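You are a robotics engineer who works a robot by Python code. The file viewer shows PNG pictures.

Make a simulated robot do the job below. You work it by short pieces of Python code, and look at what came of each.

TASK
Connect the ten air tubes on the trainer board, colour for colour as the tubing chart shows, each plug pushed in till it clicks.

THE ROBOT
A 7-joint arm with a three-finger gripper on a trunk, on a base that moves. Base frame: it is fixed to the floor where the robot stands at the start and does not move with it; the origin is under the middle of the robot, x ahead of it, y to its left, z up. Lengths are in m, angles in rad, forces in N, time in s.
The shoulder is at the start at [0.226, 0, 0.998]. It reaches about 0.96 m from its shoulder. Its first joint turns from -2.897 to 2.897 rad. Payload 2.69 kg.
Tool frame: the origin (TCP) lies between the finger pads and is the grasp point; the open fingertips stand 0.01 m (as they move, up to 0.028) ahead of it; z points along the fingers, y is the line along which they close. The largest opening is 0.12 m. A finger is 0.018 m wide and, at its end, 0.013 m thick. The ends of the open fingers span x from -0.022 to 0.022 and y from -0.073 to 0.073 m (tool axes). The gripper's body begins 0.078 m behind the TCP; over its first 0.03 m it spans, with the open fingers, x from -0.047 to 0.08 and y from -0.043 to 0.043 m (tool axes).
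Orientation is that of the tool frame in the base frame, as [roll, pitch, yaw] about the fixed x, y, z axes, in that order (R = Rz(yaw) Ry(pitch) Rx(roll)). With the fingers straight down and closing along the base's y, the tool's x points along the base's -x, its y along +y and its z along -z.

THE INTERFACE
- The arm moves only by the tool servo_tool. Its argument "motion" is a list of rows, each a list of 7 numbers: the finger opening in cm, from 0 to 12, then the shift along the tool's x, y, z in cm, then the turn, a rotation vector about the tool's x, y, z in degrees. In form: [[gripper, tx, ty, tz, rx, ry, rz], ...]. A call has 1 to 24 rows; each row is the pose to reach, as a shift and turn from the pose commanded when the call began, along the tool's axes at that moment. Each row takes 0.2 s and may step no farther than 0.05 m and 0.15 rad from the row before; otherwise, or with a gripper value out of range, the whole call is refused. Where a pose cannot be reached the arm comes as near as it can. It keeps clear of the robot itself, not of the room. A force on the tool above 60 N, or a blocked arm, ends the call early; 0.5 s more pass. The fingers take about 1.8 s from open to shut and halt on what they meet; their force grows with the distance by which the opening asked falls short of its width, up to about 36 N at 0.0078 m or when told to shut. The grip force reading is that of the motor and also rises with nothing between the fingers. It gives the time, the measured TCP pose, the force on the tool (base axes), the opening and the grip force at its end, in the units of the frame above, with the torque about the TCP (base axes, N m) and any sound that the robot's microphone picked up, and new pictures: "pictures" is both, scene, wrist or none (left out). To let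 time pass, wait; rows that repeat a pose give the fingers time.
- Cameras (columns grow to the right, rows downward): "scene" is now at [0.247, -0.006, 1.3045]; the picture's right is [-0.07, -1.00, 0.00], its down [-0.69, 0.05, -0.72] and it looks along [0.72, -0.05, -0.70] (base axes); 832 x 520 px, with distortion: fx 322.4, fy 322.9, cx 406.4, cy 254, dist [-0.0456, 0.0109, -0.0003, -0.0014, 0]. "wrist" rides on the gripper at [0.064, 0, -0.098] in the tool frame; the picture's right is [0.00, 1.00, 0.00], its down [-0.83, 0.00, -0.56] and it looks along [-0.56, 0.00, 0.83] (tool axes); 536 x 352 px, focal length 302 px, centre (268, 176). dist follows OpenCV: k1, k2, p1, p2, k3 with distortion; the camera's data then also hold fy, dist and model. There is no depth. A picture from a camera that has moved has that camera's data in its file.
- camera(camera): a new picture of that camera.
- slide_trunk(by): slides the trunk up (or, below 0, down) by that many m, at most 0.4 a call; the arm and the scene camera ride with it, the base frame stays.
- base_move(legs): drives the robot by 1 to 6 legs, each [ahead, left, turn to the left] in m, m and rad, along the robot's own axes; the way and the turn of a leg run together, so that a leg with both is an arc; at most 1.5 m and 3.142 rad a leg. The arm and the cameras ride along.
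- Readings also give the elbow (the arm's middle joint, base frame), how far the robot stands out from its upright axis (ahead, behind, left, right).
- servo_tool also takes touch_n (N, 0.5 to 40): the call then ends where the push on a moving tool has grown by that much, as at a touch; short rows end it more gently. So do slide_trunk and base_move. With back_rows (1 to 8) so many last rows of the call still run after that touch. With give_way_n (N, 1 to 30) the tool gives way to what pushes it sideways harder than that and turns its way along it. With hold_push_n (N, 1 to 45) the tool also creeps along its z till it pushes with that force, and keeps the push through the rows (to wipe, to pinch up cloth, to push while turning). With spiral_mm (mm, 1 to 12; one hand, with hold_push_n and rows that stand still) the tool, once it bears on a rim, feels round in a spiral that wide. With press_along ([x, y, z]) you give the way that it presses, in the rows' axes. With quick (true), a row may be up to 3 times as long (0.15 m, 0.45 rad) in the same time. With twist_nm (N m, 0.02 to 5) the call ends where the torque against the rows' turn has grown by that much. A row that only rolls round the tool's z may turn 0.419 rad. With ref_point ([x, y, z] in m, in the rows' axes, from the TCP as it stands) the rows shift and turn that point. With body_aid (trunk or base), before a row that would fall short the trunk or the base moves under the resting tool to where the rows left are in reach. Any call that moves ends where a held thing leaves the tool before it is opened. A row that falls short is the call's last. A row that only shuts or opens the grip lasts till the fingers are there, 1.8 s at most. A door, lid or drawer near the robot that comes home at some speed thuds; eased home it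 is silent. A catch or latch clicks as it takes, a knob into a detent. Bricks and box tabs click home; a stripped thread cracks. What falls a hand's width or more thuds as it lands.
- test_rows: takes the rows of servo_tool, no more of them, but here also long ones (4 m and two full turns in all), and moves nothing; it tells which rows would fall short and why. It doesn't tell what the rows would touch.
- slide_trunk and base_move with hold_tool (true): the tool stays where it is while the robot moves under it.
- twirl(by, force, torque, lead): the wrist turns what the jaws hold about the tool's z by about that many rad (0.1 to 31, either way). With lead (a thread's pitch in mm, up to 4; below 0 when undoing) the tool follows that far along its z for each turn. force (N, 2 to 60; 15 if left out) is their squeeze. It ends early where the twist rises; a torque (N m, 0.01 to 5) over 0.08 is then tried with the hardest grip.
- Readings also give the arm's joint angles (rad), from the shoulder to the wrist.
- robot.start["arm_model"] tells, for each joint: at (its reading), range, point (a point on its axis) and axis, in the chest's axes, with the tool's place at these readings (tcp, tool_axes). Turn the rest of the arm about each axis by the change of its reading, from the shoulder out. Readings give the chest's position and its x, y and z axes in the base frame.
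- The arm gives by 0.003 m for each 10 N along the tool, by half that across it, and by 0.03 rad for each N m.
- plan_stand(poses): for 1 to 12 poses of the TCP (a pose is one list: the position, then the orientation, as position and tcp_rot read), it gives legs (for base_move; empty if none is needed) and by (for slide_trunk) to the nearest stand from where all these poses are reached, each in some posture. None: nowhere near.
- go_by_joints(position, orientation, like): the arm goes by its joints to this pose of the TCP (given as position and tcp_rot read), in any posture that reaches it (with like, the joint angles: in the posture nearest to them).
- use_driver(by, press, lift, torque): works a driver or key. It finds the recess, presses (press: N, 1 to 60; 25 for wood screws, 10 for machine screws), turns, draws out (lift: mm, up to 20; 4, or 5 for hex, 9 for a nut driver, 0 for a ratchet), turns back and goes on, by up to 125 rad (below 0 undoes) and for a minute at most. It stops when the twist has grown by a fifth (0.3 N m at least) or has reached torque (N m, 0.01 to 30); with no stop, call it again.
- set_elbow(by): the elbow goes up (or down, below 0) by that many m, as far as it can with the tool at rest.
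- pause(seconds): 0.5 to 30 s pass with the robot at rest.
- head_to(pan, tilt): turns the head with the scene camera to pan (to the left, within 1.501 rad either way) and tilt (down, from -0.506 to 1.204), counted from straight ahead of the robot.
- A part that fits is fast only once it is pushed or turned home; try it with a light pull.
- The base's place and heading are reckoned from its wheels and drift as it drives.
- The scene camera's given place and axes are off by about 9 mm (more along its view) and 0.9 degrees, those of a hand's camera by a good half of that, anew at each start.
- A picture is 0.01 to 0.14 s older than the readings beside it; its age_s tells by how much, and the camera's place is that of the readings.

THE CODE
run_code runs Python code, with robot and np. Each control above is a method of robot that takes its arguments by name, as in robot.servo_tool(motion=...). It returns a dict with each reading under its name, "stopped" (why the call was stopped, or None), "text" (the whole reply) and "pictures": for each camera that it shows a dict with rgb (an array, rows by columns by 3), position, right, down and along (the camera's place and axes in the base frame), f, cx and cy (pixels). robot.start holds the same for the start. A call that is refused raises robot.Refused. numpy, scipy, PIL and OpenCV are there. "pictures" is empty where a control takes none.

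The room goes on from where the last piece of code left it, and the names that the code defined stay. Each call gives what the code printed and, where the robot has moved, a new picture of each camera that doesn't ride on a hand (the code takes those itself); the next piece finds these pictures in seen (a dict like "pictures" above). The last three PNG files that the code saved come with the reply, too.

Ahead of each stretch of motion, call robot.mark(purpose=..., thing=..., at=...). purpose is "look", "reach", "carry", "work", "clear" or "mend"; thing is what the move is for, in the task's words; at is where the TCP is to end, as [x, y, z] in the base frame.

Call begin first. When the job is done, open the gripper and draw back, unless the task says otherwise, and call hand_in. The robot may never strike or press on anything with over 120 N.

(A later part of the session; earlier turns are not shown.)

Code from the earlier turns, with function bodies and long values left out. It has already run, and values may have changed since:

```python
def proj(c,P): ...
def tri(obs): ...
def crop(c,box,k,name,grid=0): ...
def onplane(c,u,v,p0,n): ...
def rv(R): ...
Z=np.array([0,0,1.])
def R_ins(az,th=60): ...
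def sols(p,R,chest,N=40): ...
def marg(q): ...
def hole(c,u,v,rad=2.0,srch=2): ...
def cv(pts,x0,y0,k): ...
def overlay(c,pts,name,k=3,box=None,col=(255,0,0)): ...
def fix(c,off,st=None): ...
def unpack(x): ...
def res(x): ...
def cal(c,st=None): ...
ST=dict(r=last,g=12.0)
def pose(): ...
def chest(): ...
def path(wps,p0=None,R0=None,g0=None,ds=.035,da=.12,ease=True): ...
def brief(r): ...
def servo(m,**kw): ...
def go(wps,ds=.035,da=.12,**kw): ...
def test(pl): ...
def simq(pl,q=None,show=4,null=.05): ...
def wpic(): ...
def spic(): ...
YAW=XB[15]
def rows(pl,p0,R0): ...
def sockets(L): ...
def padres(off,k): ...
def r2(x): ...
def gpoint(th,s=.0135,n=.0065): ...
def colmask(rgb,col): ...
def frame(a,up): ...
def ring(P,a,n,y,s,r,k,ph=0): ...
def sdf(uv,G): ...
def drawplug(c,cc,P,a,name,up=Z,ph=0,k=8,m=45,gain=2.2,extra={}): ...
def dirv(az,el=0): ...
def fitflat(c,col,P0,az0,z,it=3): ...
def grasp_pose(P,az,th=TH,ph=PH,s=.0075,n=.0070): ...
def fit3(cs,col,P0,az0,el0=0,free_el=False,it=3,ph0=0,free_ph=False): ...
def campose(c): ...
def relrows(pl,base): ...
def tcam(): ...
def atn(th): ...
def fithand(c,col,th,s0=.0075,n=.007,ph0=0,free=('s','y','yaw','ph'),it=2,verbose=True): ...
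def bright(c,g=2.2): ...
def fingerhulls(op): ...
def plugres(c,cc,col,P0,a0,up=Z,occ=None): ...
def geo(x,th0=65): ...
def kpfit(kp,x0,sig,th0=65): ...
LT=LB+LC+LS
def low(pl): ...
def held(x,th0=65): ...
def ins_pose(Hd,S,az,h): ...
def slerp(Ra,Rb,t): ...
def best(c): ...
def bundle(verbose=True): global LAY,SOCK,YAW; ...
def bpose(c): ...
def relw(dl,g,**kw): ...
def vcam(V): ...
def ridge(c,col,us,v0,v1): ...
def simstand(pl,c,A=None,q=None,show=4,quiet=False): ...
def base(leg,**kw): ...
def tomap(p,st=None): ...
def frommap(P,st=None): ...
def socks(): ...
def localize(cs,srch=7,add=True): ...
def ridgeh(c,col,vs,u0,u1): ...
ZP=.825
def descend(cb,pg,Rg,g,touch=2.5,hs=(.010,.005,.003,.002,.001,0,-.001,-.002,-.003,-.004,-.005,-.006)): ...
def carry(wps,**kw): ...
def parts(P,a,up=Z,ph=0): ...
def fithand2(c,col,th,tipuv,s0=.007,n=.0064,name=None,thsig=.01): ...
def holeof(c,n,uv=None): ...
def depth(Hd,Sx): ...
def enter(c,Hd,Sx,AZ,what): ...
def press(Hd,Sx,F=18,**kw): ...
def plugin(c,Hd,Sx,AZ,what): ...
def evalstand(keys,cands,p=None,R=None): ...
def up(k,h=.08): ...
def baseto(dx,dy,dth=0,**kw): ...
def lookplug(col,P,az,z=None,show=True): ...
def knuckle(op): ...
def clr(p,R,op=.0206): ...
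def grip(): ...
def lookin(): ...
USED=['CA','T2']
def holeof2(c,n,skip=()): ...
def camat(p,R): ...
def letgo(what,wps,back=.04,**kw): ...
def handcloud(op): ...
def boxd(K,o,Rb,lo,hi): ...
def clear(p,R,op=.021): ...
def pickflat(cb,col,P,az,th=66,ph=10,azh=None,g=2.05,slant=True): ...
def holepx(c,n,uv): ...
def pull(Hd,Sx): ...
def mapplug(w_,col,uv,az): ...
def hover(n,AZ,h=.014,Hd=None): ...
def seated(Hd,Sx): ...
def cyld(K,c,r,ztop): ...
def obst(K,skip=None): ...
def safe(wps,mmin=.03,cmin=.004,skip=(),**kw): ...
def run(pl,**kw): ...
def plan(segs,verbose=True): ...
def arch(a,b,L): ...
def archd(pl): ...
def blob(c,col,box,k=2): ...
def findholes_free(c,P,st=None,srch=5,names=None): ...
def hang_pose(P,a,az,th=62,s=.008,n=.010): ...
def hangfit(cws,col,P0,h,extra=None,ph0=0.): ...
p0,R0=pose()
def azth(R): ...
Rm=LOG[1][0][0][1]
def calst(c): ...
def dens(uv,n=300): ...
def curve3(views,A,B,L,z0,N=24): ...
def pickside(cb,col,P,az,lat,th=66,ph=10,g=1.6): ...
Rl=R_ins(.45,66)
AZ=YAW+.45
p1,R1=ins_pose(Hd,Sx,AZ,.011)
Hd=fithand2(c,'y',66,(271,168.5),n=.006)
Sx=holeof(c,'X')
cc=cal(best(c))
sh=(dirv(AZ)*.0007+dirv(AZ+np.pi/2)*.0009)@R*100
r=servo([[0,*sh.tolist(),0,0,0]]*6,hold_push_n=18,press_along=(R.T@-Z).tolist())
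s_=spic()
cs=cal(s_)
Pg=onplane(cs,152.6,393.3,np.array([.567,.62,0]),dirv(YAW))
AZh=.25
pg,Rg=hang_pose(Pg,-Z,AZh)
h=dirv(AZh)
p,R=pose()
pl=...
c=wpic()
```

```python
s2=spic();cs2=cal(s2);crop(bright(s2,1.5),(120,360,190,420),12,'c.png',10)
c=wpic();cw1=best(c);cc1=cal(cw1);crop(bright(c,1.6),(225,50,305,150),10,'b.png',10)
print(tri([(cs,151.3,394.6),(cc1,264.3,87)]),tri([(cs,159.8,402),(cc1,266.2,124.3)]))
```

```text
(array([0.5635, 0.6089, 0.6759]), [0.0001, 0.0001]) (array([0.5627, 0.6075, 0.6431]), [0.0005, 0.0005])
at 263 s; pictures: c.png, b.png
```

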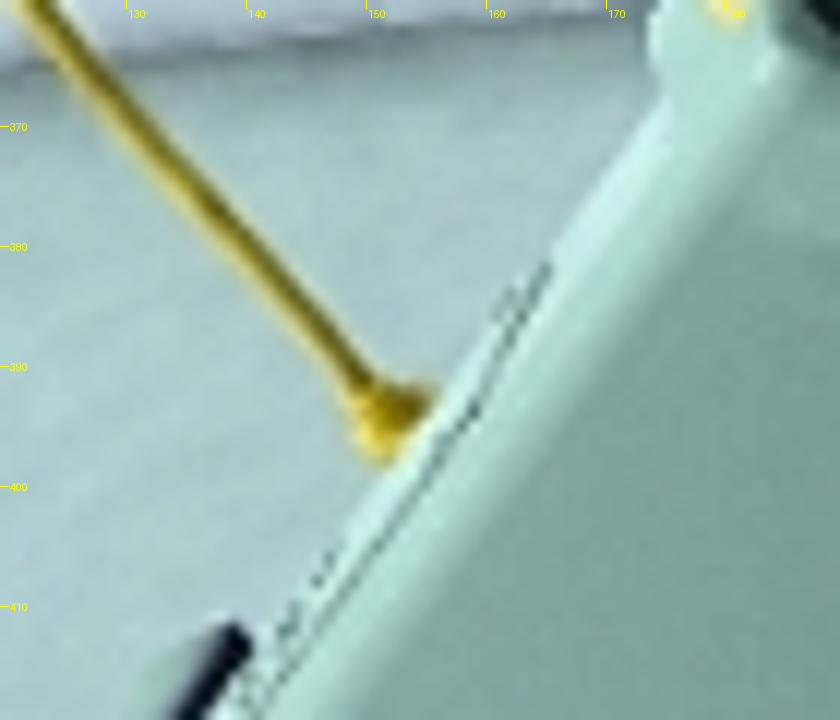

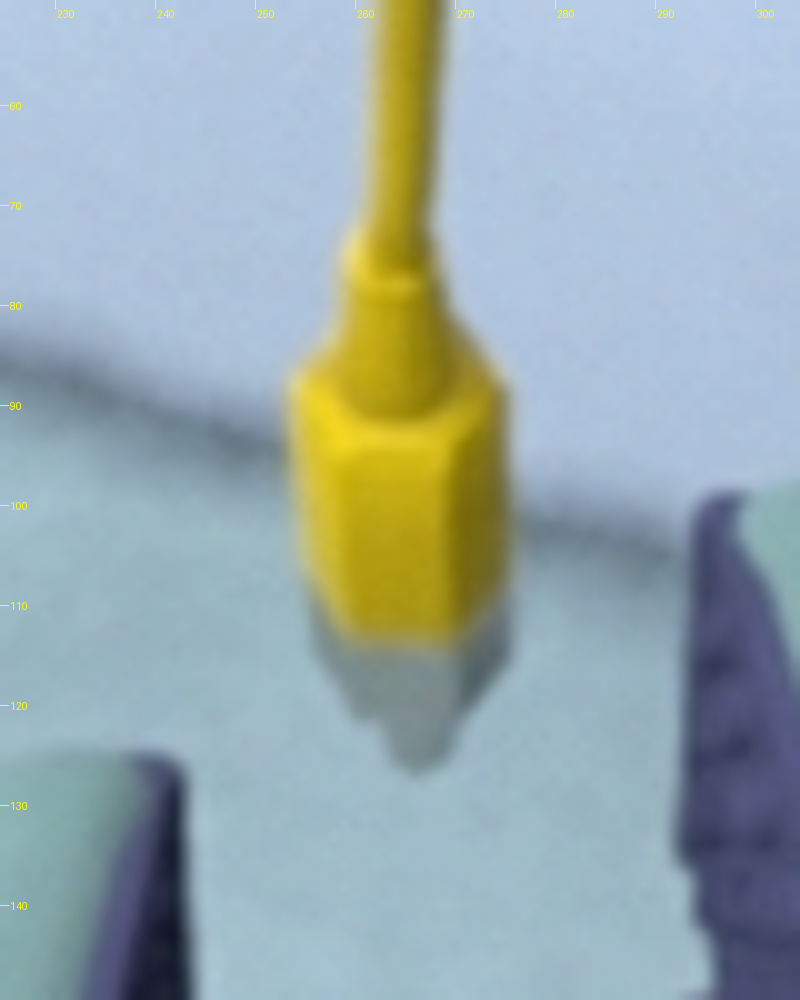

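```python
Pa=tri([(cs,151.3,394.6),(cc1,264.3,87)])[0];Pb,e=tri([(cs2,152,394.7),(cc1,264.3,87)]);print(Pb,e)
Pm=(Pa+Pb)/2+[.0006,.0002,0];pg,Rg=hang_pose(Pm,-Z,AZh,n=.009)
robot.mark(purpose='reach',thing='second yellow tube, other plug (for LEFT 2)',at=pg.tolist())
run(safe([(pg-h*.018+Z*.003,Rg,2.4),(pg,Rg,2.1)],ds=.016))
c=wpic();cw3=best(c);cc3=cal(cw3)
drawplug(cw3,cc3,Pm,-Z,'b.png',up=-h,m=45,k=9,gain=1.5,ph=0.05)
```

```text
[0.5646 0.6091 0.6741] [0.0006, 0.0006]
rows 6 margin 0.1 err 0.0 elb [0.46 0.28 0.99] [0.46 0.28 1.  ] q [-0.23  1.62 -2.18  1.91 -2.76  1.52  2.22] 
   hand {} arm {}
t 264.4 p [0.5389, 0.6022, 0.6763] F [-0.1, -0.6, 0.5] M [0.0, 0.01, 0.0] open 0.0214 0.1 q [-0.21, 1.6, -2.16, 1.92, -2.77, 1.53, 2.19] elbow [0.4628, 0.274, 0.9842] stop None
   >> joints allow a turn about the tool's z of: [0.873, -5.585]
at 264 s; pictures: scene, b.png
```

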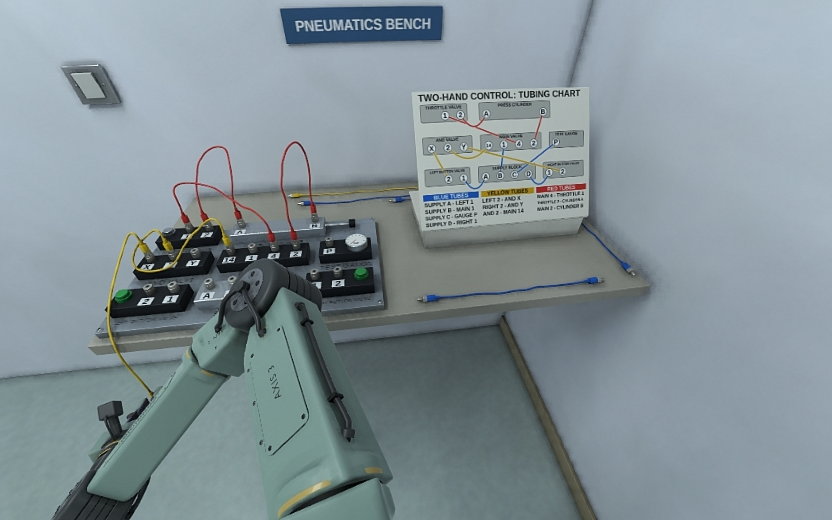

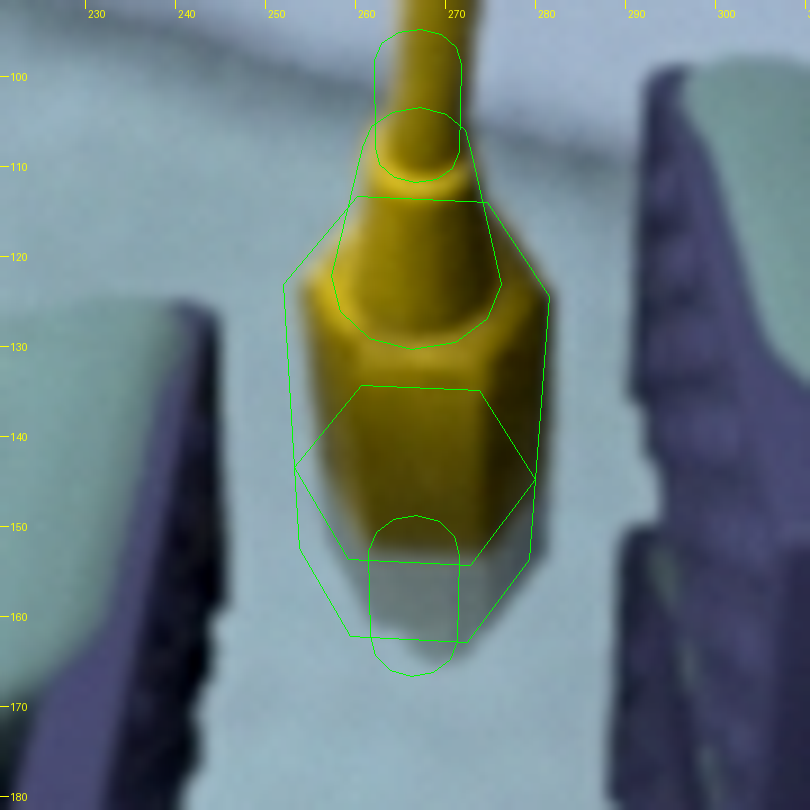

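```python
c=grip()
Hd=fithand2(c,'y',62,(268,165.5),n=.0085)
AZ=YAW+.2;p1,R1=hover('L2',AZ,Hd=Hd);p1=p1-R1[:,1]*.0015;p0,R0=pose()
pl=safe([(p0-h*.028+Z*.07,R0,0),((.505,.585,.88),slerp(R0,R1,.4),0),((.555,.565,.965),slerp(R0,R1,.8),0),(p1+Z*.02-dirv(AZ)*.03,R1,0),(p1,R1,0)],skip=['L2'])
robot.mark(purpose='carry',thing='second yellow tube, other plug to LEFT 2',at=p1.tolist())
run(pl);c=lookin()
```

```text
t 265.2 p [0.539, 0.6021, 0.6764] F [-0.1, -1.2, -0.4] M [0.02, 0.06, -0.03] open 0.0 17.6 q [-0.21, 1.6, -2.16, 1.92, -2.77, 1.53, 2.19] elbow [0.4628, 0.274, 0.9842] stop None
   >> mean force: [-0.09, -0.2, 0.08]
   >> joints allow a turn about the tool's z of: [0.873, -5.585]
Traceback (most recent call last):
  File "code123", line 1, in <module>
    c=grip()
  File "code55", line 4, in grip
    if not .0113<r['opening']<.0142: raise RuntimeError('grip width')
                                     ^^^^^^^^^^^^^^^^^^^^^^^^^^^^^^^^
RuntimeError: grip width
at 265 s; pictures: scene, c.png
```

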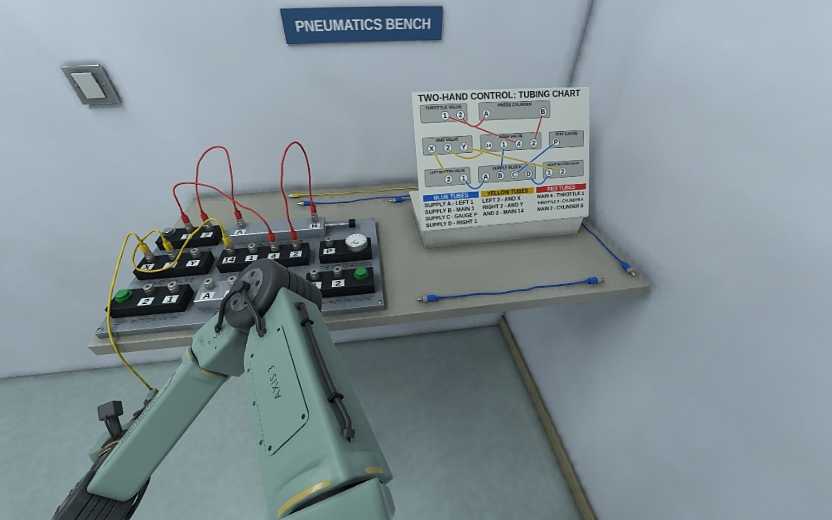

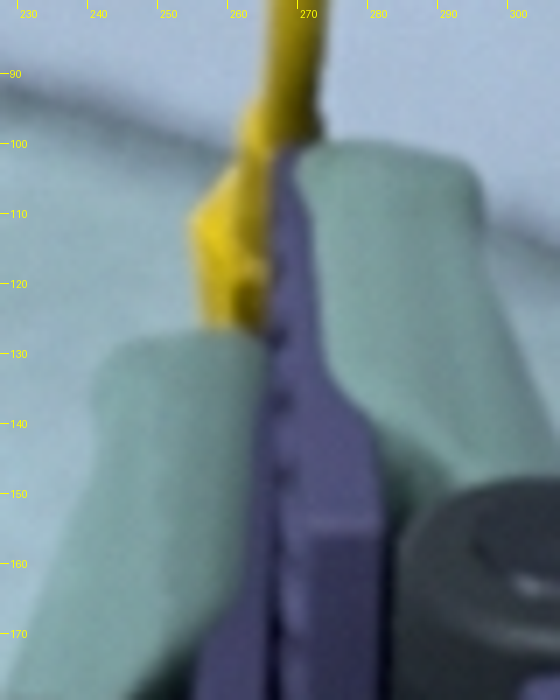

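```python
robot.mark(purpose='mend',thing='second yellow tube, other plug (for LEFT 2)',at=pg.tolist())
r=servo([[2.2,0,0,0,0,0,0]])
for i in range(3):
    c=wpic();print(c.get('age_s'),ST['r']['clock']);crop(bright(c,1.5),(228,80,308,180),8,'abc'[i]+'.png',10)
    import time;time.sleep(.25)
```

```text
t 266.0 p [0.5389, 0.6021, 0.6763] F [0.2, 0.2, 0.4] M [0.0, -0.02, 0.0] open 0.0222 0.0 q [-0.21, 1.6, -2.16, 1.92, -2.77, 1.53, 2.2] elbow [0.4628, 0.274, 0.9842] stop None
   >> mean force: [0.16, -0.23, 0.11]
   >> joints allow a turn about the tool's z of: [0.873, -5.585]
0.032 266.0
0.04 266.0
0.04 266.0
at 267 s; pictures: scene, a.png, b.png, c.png
```

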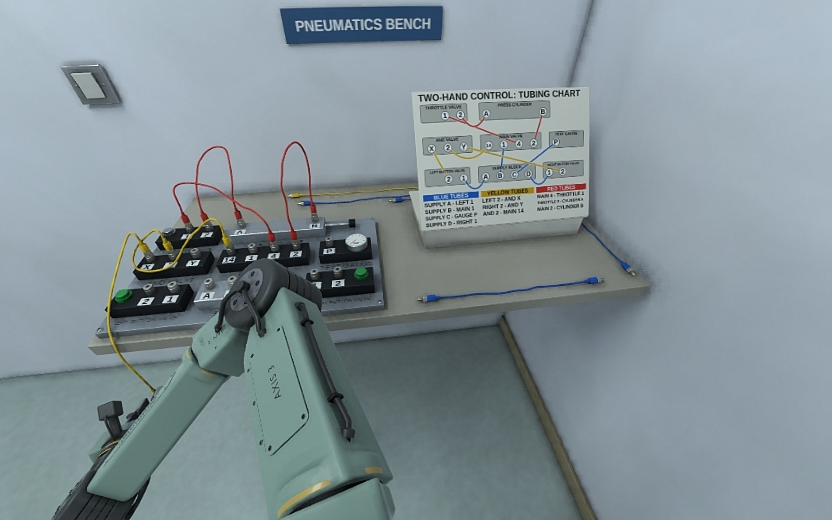

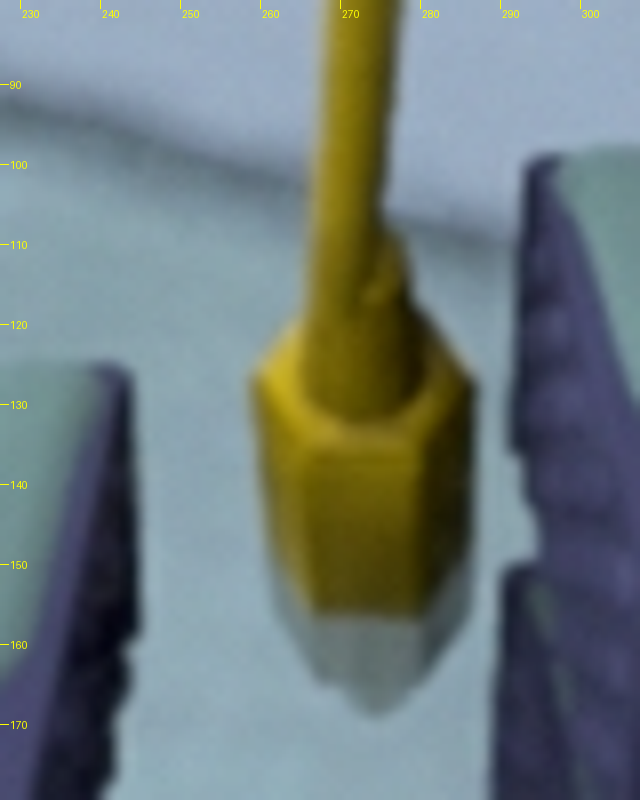

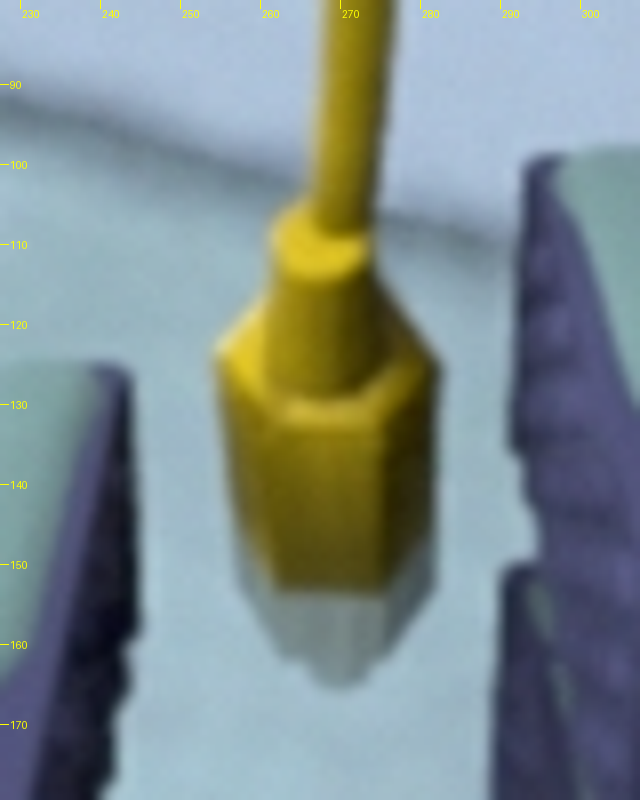

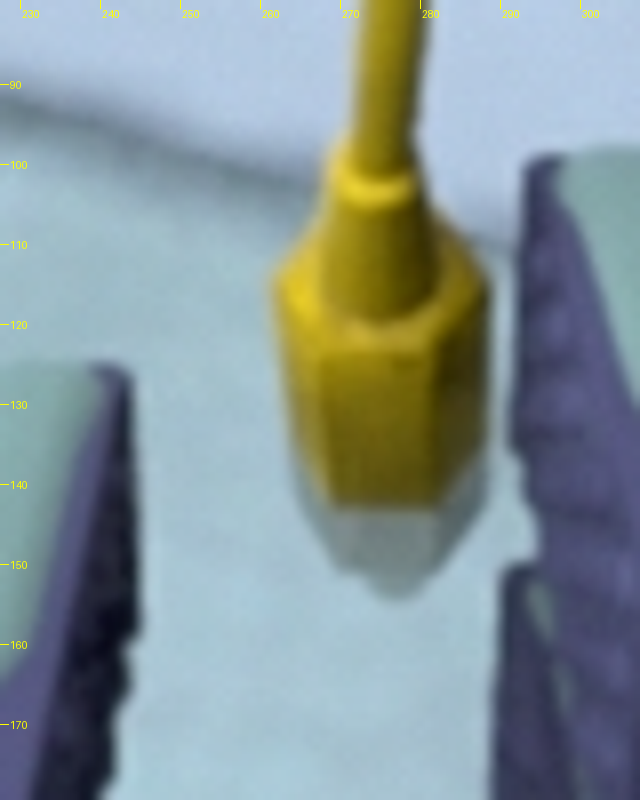

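```python
def yc(c,col='y',box=(246,100,292,175)):
    m=colmask(c['rgb'],col)[box[1]:box[3],box[0]:box[2]]/(c['rgb'].max(2)[box[1]:box[3],box[0]:box[2]]+12.)
    m=m>.5*np.percentile(m,97);w=m.sum(1);rws=np.where(w>18)[0]
    vv,uu=np.nonzero(m[rws]);return round(uu.mean()+box[0],1),int(rws.min()+box[1]),int(rws.max()+box[1]),int(w.max())
print(yc(cw3))
for i in range(4): c=wpic();print(yc(c));time.sleep(.15)
pg=pg+h*.0065-Z*.002
robot.mark(purpose='mend',thing='second yellow tube, other plug (for LEFT 2)',at=pg.tolist())
r=relw([h*.0035-Z*.001,h*.0065-Z*.002],2.2)
for i in range(5): c=wpic();print(yc(c));time.sleep(.15)
crop(bright(c,1.5),(228,80,308,180),8,'c.png',10)
```

```text
(np.float64(268.0), 120, 145, 26)
(np.float64(275.2), 110, 135, 25)
(np.float64(275.2), 110, 135, 25)
(np.float64(275.3), 110, 136, 25)
(np.float64(275.3), 110, 135, 26)
t 267.5 p [0.5456, 0.6031, 0.6742] F [-0.1, -0.2, 0.1] M [0.02, 0.02, 0.01] open 0.0222 0.1 q [-0.22, 1.6, -2.18, 1.89, -2.77, 1.5, 2.2] elbow [0.4576, 0.2767, 0.986] stop None
   >> joints allow a turn about the tool's z of: [0.873, -5.585]
(np.float64(264.4), 131, 157, 27)
(np.float64(264.6), 129, 155, 27)
(np.float64(264.7), 129, 155, 27)
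(np.float64(264.7), 129, 155, 27)
(np.float64(264.6), 129, 154, 27)
at 268 s; pictures: scene, c.png
```

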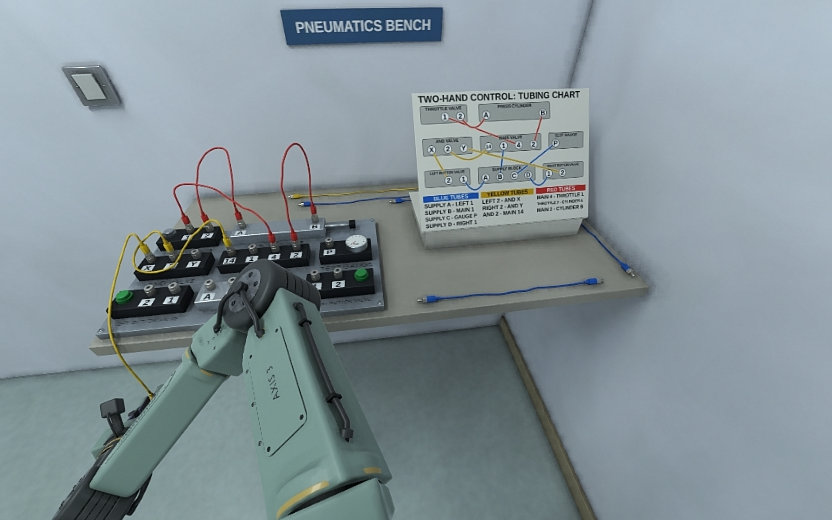

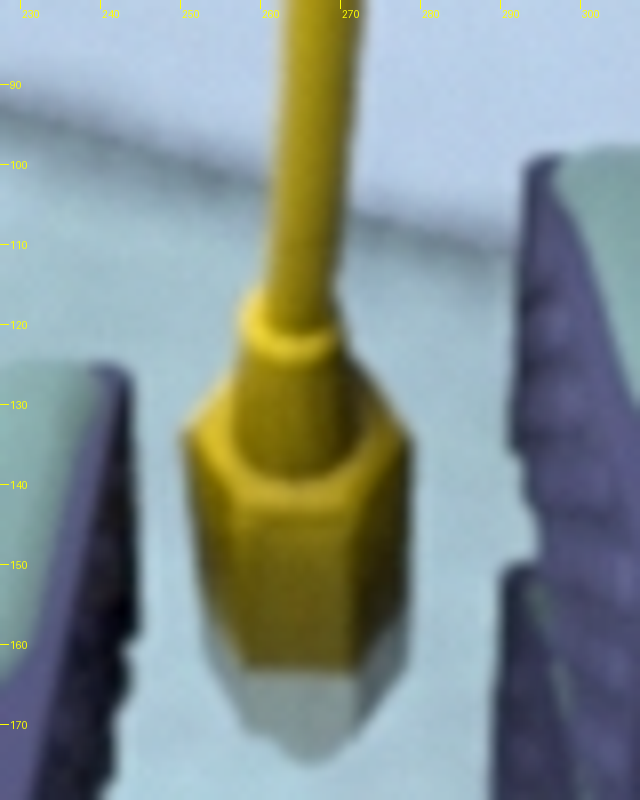

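```python
r=robot.pause(seconds=3);ST['r']=r
c=wpic();print(yc(c));time.sleep(.2);c=wpic();print(yc(c))
crop(bright(c,1.5),(228,80,308,180),8,'c.png',10)
tc=tcam()
for s,n in [(.008,.009),(.008,.012),(.011,.009),(.011,.012)]:
    Pq=gpoint(62,s,n);print(s,n,proj(tc,Pq)[0].round(1),'w',round(float(.0138*302/((Pq-tc['position'])@tc['along'])),1),'tip',proj(tc,Pq+LT*atn(62)[0])[0].round(1))
```

```text
(np.float64(265.4), 128, 153, 27)
(np.float64(265.4), 128, 152, 27)
0.008 0.009 [267.5 125. ] w 30.2 tip [267.1 165.3]
0.008 0.012 [267.4 130.3] w 30.5 tip [267.1 170. ]
0.011 0.009 [267.4 128.9] w 29.6 tip [267.1 167.9]
0.011 0.012 [267.4 134.2] w 29.9 tip [267.1 172.5]
at 271 s; pictures: scene, c.png
```

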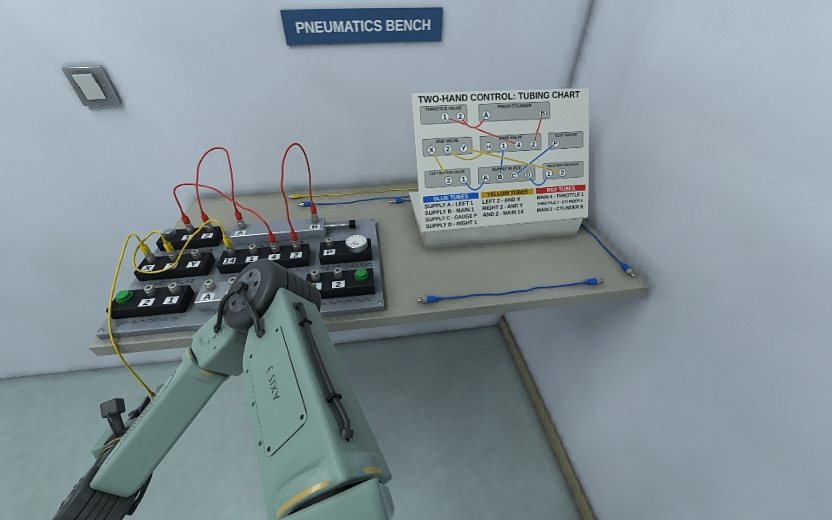

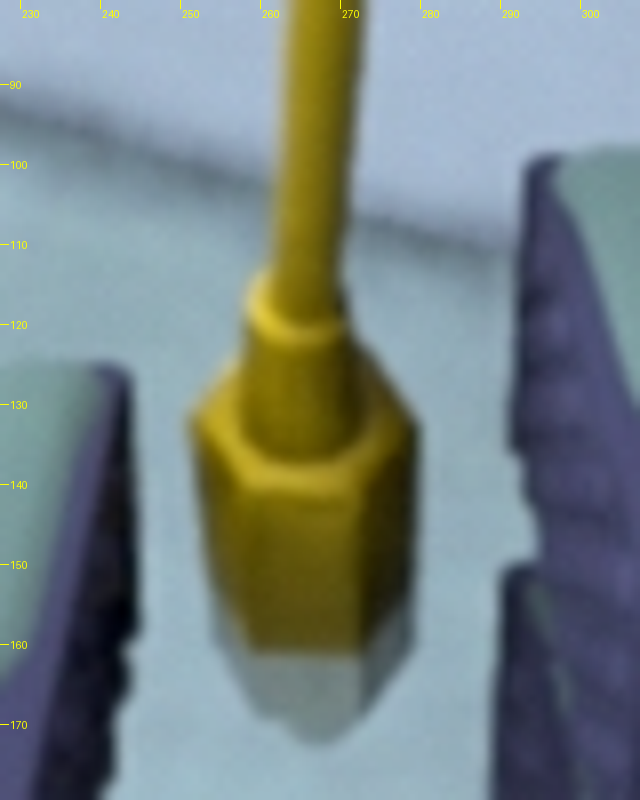

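```python
dl=h*.0033-Z*.0025
robot.mark(purpose='reach',thing='second yellow tube, other plug (for LEFT 2)',at=(pose()[0]+dl).tolist())
r=relw([dl*.6,dl,dl],[2.2,1.8,0])
c=wpic();crop(bright(c,1.6),(228,80,308,180),10,'c.png',10)
```

```text
t 271.8 p [0.549, 0.6038, 0.6704] F [0.0, -0.7, -0.7] M [0.0, 0.01, -0.01] open 0.0142 36.1 q [-0.22, 1.6, -2.18, 1.88, -2.78, 1.5, 2.2] elbow [0.4597, 0.276, 0.9859] stop None
   >> joints allow a turn about the tool's z of: [0.873, -5.585]
at 272 s; pictures: scene, c.png
```

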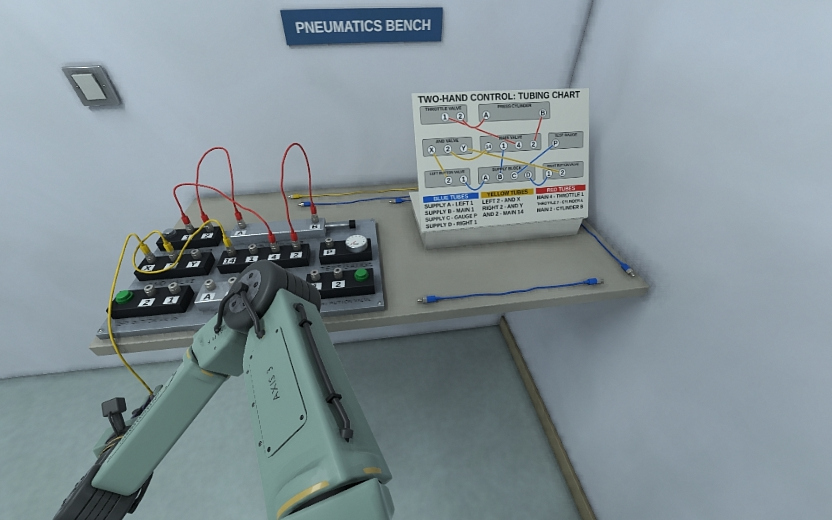

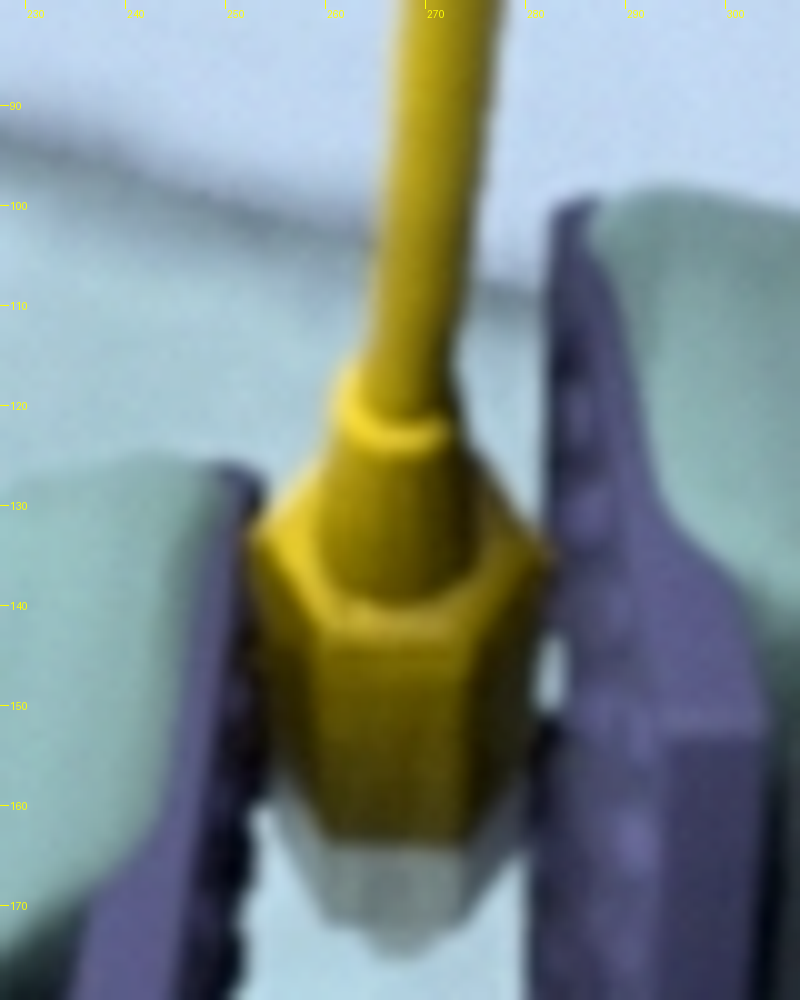

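```python
Hd=fithand2(c,'y',62,(267.2,175),n=.0135)
AZ=YAW+.2;p1,R1=hover('L2',AZ,Hd=Hd);p1=p1-R1[:,1]*.0015;p0,R0=pose()
pl=safe([(p0-h*.035+Z*.07,R0,0),((.505,.585,.88),slerp(R0,R1,.4),0),((.555,.565,.965),slerp(R0,R1,.8),0),(p1+Z*.02-dirv(AZ)*.03,R1,0),(p1,R1,0)],skip=['L2'])
robot.mark(purpose='carry',thing='second yellow tube, other plug to LEFT 2',at=p1.tolist())
run(pl);c=lookin()
```

```text
{'s': 8.26, 'y': -0.37, 'yaw': 0.66, 'ph': -2.01, 'n': 13.5, 'th': 61.24} tipres [-0.  0.]
rows 14 margin 0.11 err 0.0 elb [0.44 0.17 1.  ] [0.46 0.28 1.14] q [ 0.1   1.87 -1.66  1.92 -2.39  1.51  1.75] 
   hand {'button': 0.0388, 'blocks': 0.0358, 'sock': 0.0263, 'table': 0.0388} arm {}
t 275.0 p [0.6463, 0.5513, 0.9325] F [-0.4, 0.2, -0.4] M [0.01, 0.02, 0.02] open 0.0142 35.8 q [0.1, 1.88, -1.66, 1.91, -2.38, 1.5, 1.74] elbow [0.4537, 0.17, 1.0983] stop None
   >> joints allow a turn about the tool's z of: [1.745, -4.887]
at 275 s; pictures: scene, a.png, b.png
```

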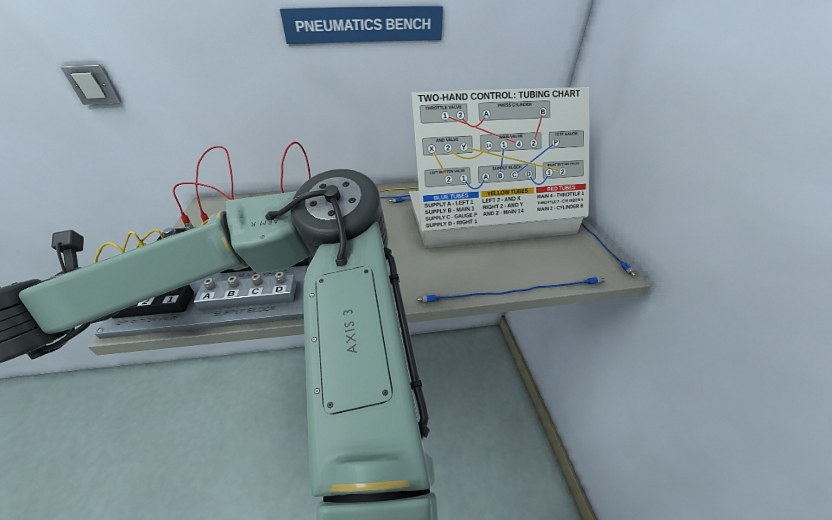

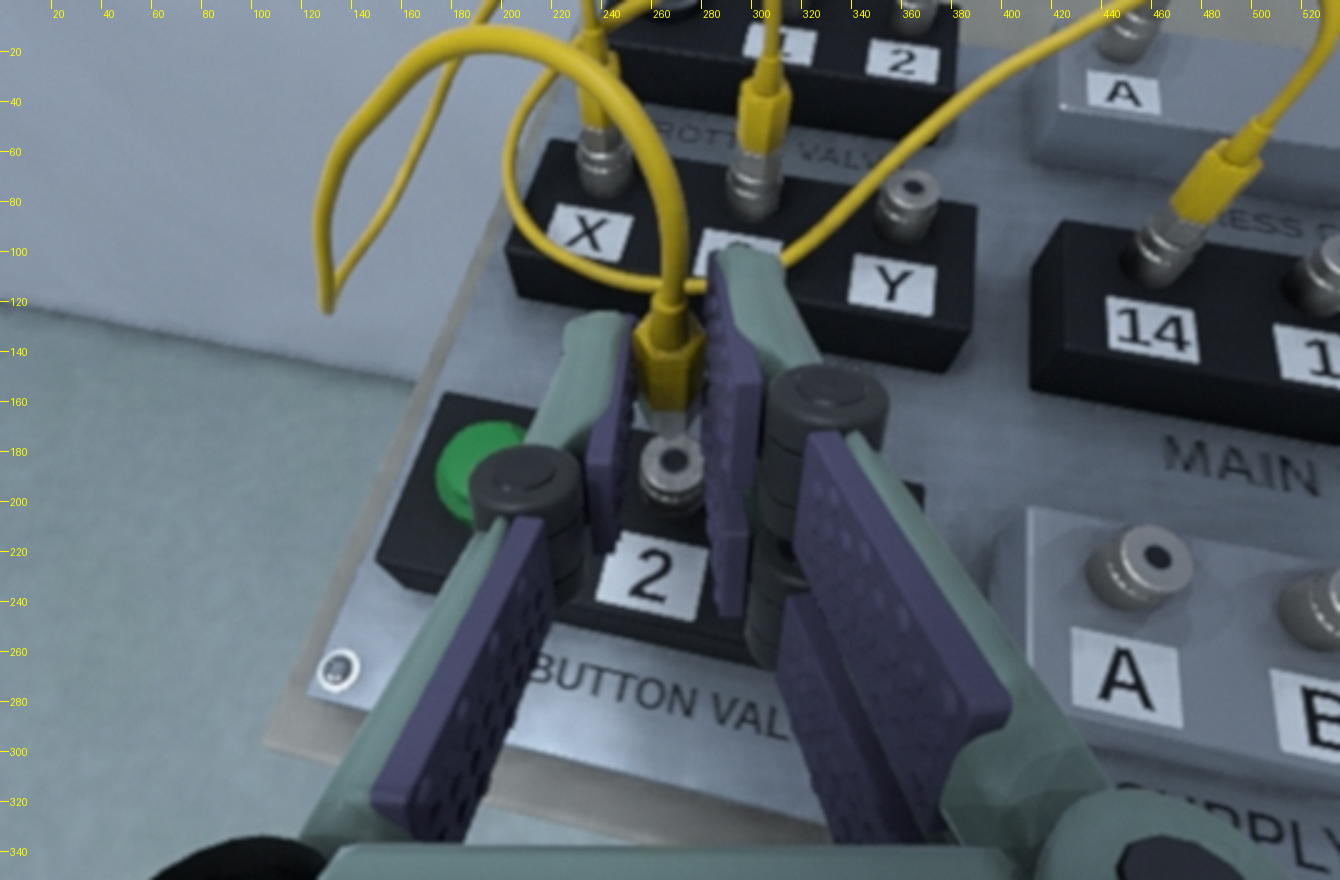

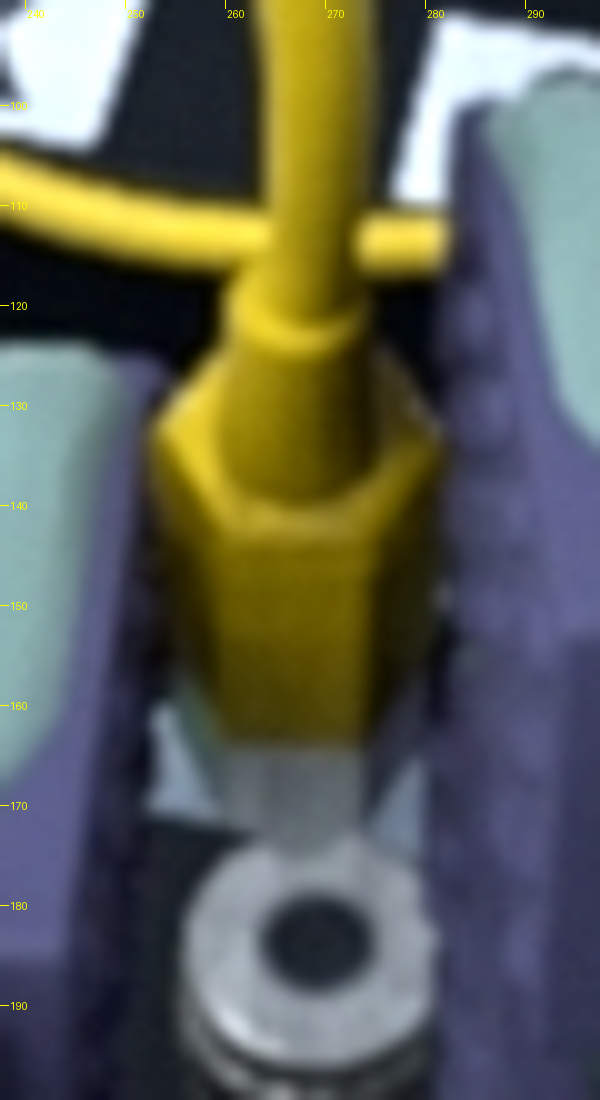

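```python
def plugin(c,Hd,Sx,AZ,what):
    d=enter(c,Hd,Sx,AZ,what)
    if d[2]>-.0015: print('ON THE RIM');lookin();return False
    r=press(Hd,Sx)
    if 'snap' not in r['text'] and 'click' not in r['text']: print('NO SNAP');lookin();return False
    r=pull(Hd,Sx);return True
Hd=fithand2(c,'y',62,(267.3,175.2),n=.0135);Sx=holeof(c,'L2')
ok=plugin(c,Hd,Sx,AZ,'yellow plug into LEFT 2')
print(ok and seated(Hd,Sx))
```

```text
{'s': 6.93, 'y': -0.53, 'yaw': 1.03, 'ph': 0.44, 'n': 13.5, 'th': 62.58} tipres [-0. -0.]
hole [269.3 183.8] map [268.7 185.8] d [ 0.0014 -0.0002  0.    ]
t 275.8 p [0.6465, 0.5498, 0.9214] F [-0.5, 0.5, 0.6] M [-0.02, -0.04, 0.0] open 0.0142 36.4 q [0.1, 1.86, -1.68, 1.92, -2.42, 1.5, 1.78] elbow [0.4567, 0.1675, 1.091] stop None
   >> joints allow a turn about the tool's z of: [1.571, -4.887]
t 278.1 p [0.6467, 0.551, 0.9096] F [-0.4, -0.4, -3.4] M [-0.03, 0.06, -0.04] open 0.0142 36.2 q [0.09, 1.84, -1.7, 1.93, -2.45, 1.51, 1.8] elbow [0.4587, 0.1714, 1.0869] stop stopped in row 9: the force on the tool changed by as much as was asked; the commanded pose now lies on the row's line, as far along as the tool got
   >> joints allow a turn about the tool's z of: [1.571, -4.887]
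   >> stopped in row 9: the force on the tool changed by as much as was asked; the commanded pose now lies on the row's line, as far along as the tool got
tip [ 0.0004  0.0008 -0.0053]
t 279.4 p [0.6456, 0.5499, 0.9035] F [1.6, -0.8, 13.6] M [-0.07, -0.27, -0.03] open 0.0142 35.2 q [0.09, 1.83, -1.72, 1.93, -2.49, 1.52, 1.82] elbow [0.4598, 0.1744, 1.0801] stop None
   >> mean force: [1.16, -0.99, 8.57]
   >> joints allow a turn about the tool's z of: [1.571, -5.061]
   >> heard: snap
tip [-0.     -0.0002 -0.011 ]
t 280.2 p [0.6472, 0.5517, 0.9034] F [1.9, -1.0, -5.7] M [-0.03, 0.02, -0.02] open 0.0142 35.9 q [0.09, 1.83, -1.7, 1.92, -2.46, 1.51, 1.8] elbow [0.461, 0.171, 1.0845] stop None
   >> mean force: [2.58, -0.5, -4.38]
   >> joints allow a turn about the tool's z of: [1.571, -5.061]
tip [ 0.0006  0.0014 -0.0117]
seat -0.0117 pull -4.38
True
at 280 s; pictures: scene, c.png
```

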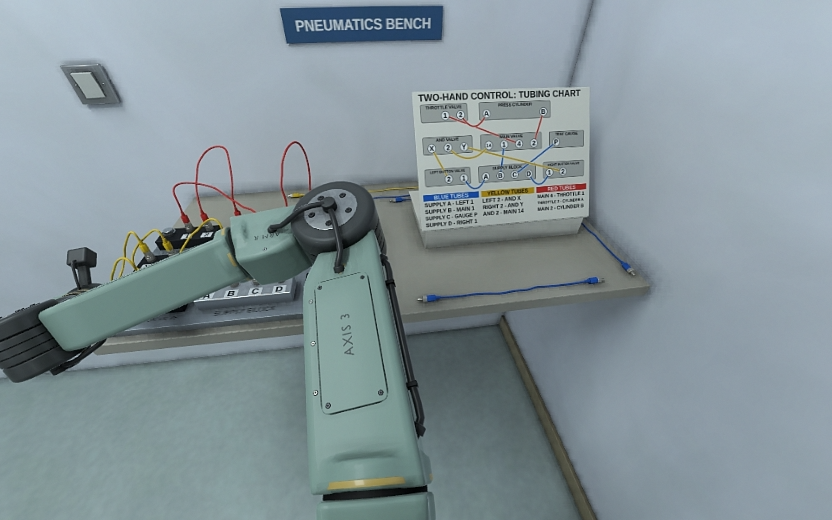

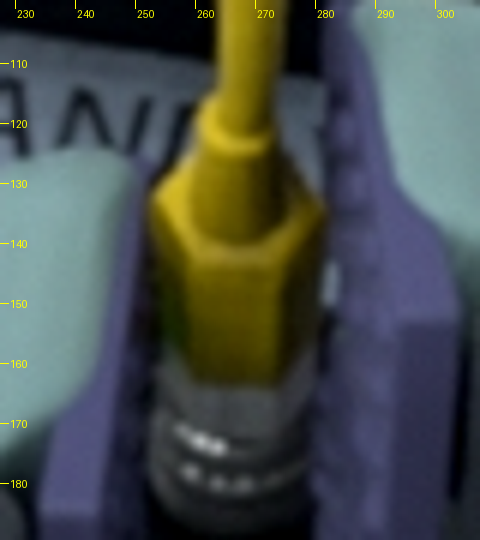

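```python
USED.append('L2')
p,R=pose();hh=R[:,2]*[1,1,0];hh/=np.linalg.norm(hh)
PB1=frommap([.996,.271,ZP]);azB1=1.43
for ph in (10,6):
  pg,Rg=grasp_pose(PB1,azB1,66,ph,s=.008,n=.0068)
  for dx,dy in ((.21,-.01),(.23,-.05)):
    print(ph,dx,dy)
    plan([('arm',[(p-hh*.04+Z*.022,R),((.615,.47,.985),slerp(R,Rm,.3)),((.65,.33,1.0),slerp(R,Rm,.6)),((.67,.22,1.0),slerp(R,Rm,.85)),((.70,.14-dy,1.0),Rm)]),('base',dx,dy),('arm',[((.97,.17,1.0),slerp(Rm,Rg,.4)),((.99,.23,.97),slerp(Rm,Rg,.8)),(pg+Z*.06,Rg),(pg+Z*.022,Rg),(pg,Rg)]),('arm',[(pg+Z*.05,Rg),((.99,.22,1.04),slerp(Rg,Rl,.25)),((.97,.16,1.13),slerp(Rg,Rl,.6)),((.90,.10,1.19),slerp(Rg,Rl,.9)),((.84,.09,1.21),Rl)])])
print(np.linalg.norm(rv(Rg@Rm.T)),rv(Rm.T@Rg))
```

```text
10 0.21 -0.01
  arm m 0.25 j 2 E 0.0 q [ 1.14  1.62 -1.19  1.9  -1.62  1.08  0.11] elb [ 0.27 -0.13  1.03] zmin 1.03 hand {'blocks': 0.017} arm {}
  base m 0.55 j 2 E 0 q [ 1.14  1.62 -1.19  1.9  -1.62  1.08  0.11] elb [ 0.48 -0.14  1.03] zmin 1.03 hand {} arm {}
  arm m 0.22 j 6 E 0.0 q [ 0.26  1.63 -1.42  0.59 -1.21  1.67  2.06] elb [0.67 0.1  1.02] zmin 1.02 hand {'wall': 0.003, 'table': 0.001} arm {}
  arm m 0.17 j 2 E 0.0 q [ 1.2   1.63 -0.72  1.85 -1.49  1.24  0.23] elb [ 0.45 -0.15  1.04] zmin 1.03 hand {'wall': 0.003} arm {}
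10 0.23 -0.05
  arm m 0.25 j 2 E 0.0 q [ 1.08  1.64 -1.2   1.93 -1.67  1.08  0.22] elb [ 0.28 -0.12  1.03] zmin 1.03 hand {'blocks': 0.016} arm {}
  base m 0.52 j 2 E 0 q [ 1.08  1.64 -1.2   1.93 -1.67  1.08  0.22] elb [ 0.51 -0.17  1.03] zmin 1.03 hand {} arm {}
  arm m 0.27 j 6 E 0.0 q [ 0.31  1.62 -1.44  0.81 -1.18  1.6   2.22] elb [0.68 0.04 1.02] zmin 1.02 hand {'wall': 0.003, 'table': 0.001} arm {'chart': 0.029}
  arm m 0.16 j 2 E 0.0 q [ 1.18  1.64 -0.7   1.95 -1.53  1.25  0.36] elb [ 0.47 -0.19  1.05] zmin 1.03 hand {'wall': 0.003} arm {'chart': 0.036}
6 0.21 -0.01
  arm m 0.25 j 2 E 0.0 q [ 1.14  1.62 -1.19  1.9  -1.62  1.08  0.11] elb [ 0.27 -0.13  1.03] zmin 1.03 hand {'blocks': 0.017} arm {}
  base m 0.55 j 2 E 0 q [ 1.14  1.62 -1.19  1.9  -1.62  1.08  0.11] elb [ 0.48 -0.14  1.03] zmin 1.03 hand {} arm {}
  arm m 0.29 j 6 E 0.0 q [ 0.35  1.62 -1.42  0.78 -1.23  1.59  2.13] elb [0.66 0.07 1.02] zmin 1.02 hand {'wall': 0.019, 'table': 0.0} arm {'chart': 0.058}
  arm m 0.19 j 2 E 0.0 q [ 1.2   1.63 -0.72  1.85 -1.49  1.24  0.23] elb [ 0.45 -0.15  1.04] zmin 1.03 hand {'wall': 0.019} arm {}
6 0.23 -0.05
  arm m 0.25 j 2 E 0.0 q [ 1.08  1.64 -1.2   1.93 -1.67  1.08  0.22] elb [ 0.28 -0.12  1.03] zmin 1.03 hand {'blocks': 0.016} arm {}
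  base m 0.52 j 2 E 0 q [ 1.08  1.64 -1.2   1.93 -1.67  1.08  0.22] elb [ 0.51 -0.17  1.03] zmin 1.03 hand {} arm {}
  arm m 0.33 j 6 E 0.0 q [ 0.37  1.62 -1.42  0.95 -1.23  1.54  2.26] elb [0.68 0.02 1.02] zmin 1.02 hand {'wall': 0.019, 'table': 0.0} arm {'chart': 0.02}
  arm m 0.19 j 2 E 0.0 q [ 1.18  1.64 -0.7   1.95 -1.53  1.25  0.36] elb [ 0.47 -0.19  1.05] zmin 1.03 hand {'wall': 0.019} arm {'chart': 0.027}
2.597308680127937 [-0.5187 -0.8951  2.3824]
at 280 s; pictures: none, as the robot has not moved
```

```python
pg,Rg=grasp_pose(PB1,1.34,66,9,s=.008,n=.0068)
pl=letgo('yellow plug in LEFT 2',[((.612,.47,.985),slerp(R,Rm,.3),2.2),((.65,.33,1.0),slerp(R,Rm,.6),2.05),((.67,.22,1.0),slerp(R,Rm,.85),2.05),((.70,.15,1.0),Rm,2.05)],skip=['L2'])
robot.mark(purpose='reach',thing='first blue tube (SUPPLY B - MAIN 1)',at=pg.tolist())
run(pl);sA=spic()
r=baseto(.22,-.01)
s_=spic();localize([s_])
crop(bright(s_,1.3),(0,160,360,460),3.6,'a.png',20)
```

```text
rows 16 margin 0.25 err 0.0 elb [ 0.27 -0.13  1.02] [0.46 0.17 1.12] q [ 1.14  1.61 -1.18  1.9  -1.63  1.09  0.11] 
   hand {'button': 0.0228, 'blocks': 0.0158, 'sock': 0.0184} arm {}
t 281.0 p [0.6457, 0.5506, 0.9046] F [1.1, -0.2, 0.3] M [-0.02, -0.02, -0.01] open 0.0222 0.1 q [0.09, 1.83, -1.7, 1.92, -2.45, 1.51, 1.8] elbow [0.461, 0.171, 1.0845] stop None
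   >> joints allow a turn about the tool's z of: [1.571, -5.061]
t 284.5 p [0.6995, 0.1496, 0.9998] F [0.1, -0.6, -0.2] M [0.0, -0.03, 0.03] open 0.0203 0.0 q [1.15, 1.65, -1.21, 1.9, -1.6, 1.04, 0.11] elbow [0.261, -0.1312, 1.0362] stop None
   >> joints allow a turn about the tool's z of: [2.967, -2.967]
t 286.4 p [0.9184, 0.1365, 0.9994] F [0.5, 0.1, -0.4] M [0.0, 0.0, -0.04] open 0.0203 0.2 q [1.15, 1.65, -1.21, 1.9, -1.6, 1.04, 0.12] elbow [0.4798, -0.1439, 1.0377] stop None
[0.0996, 0.2004, -0.077] [0.2281, 0.1904, 0.9965]
stand 8 [-0.0002  0.0081  0.0087] n [['L1', 'A', 'B', 'C', 'D', 'R1', 'R2', 'Y', 'M1', 'P']] rms 0.1 max 0.3
at 286 s; pictures: scene, a.png
```

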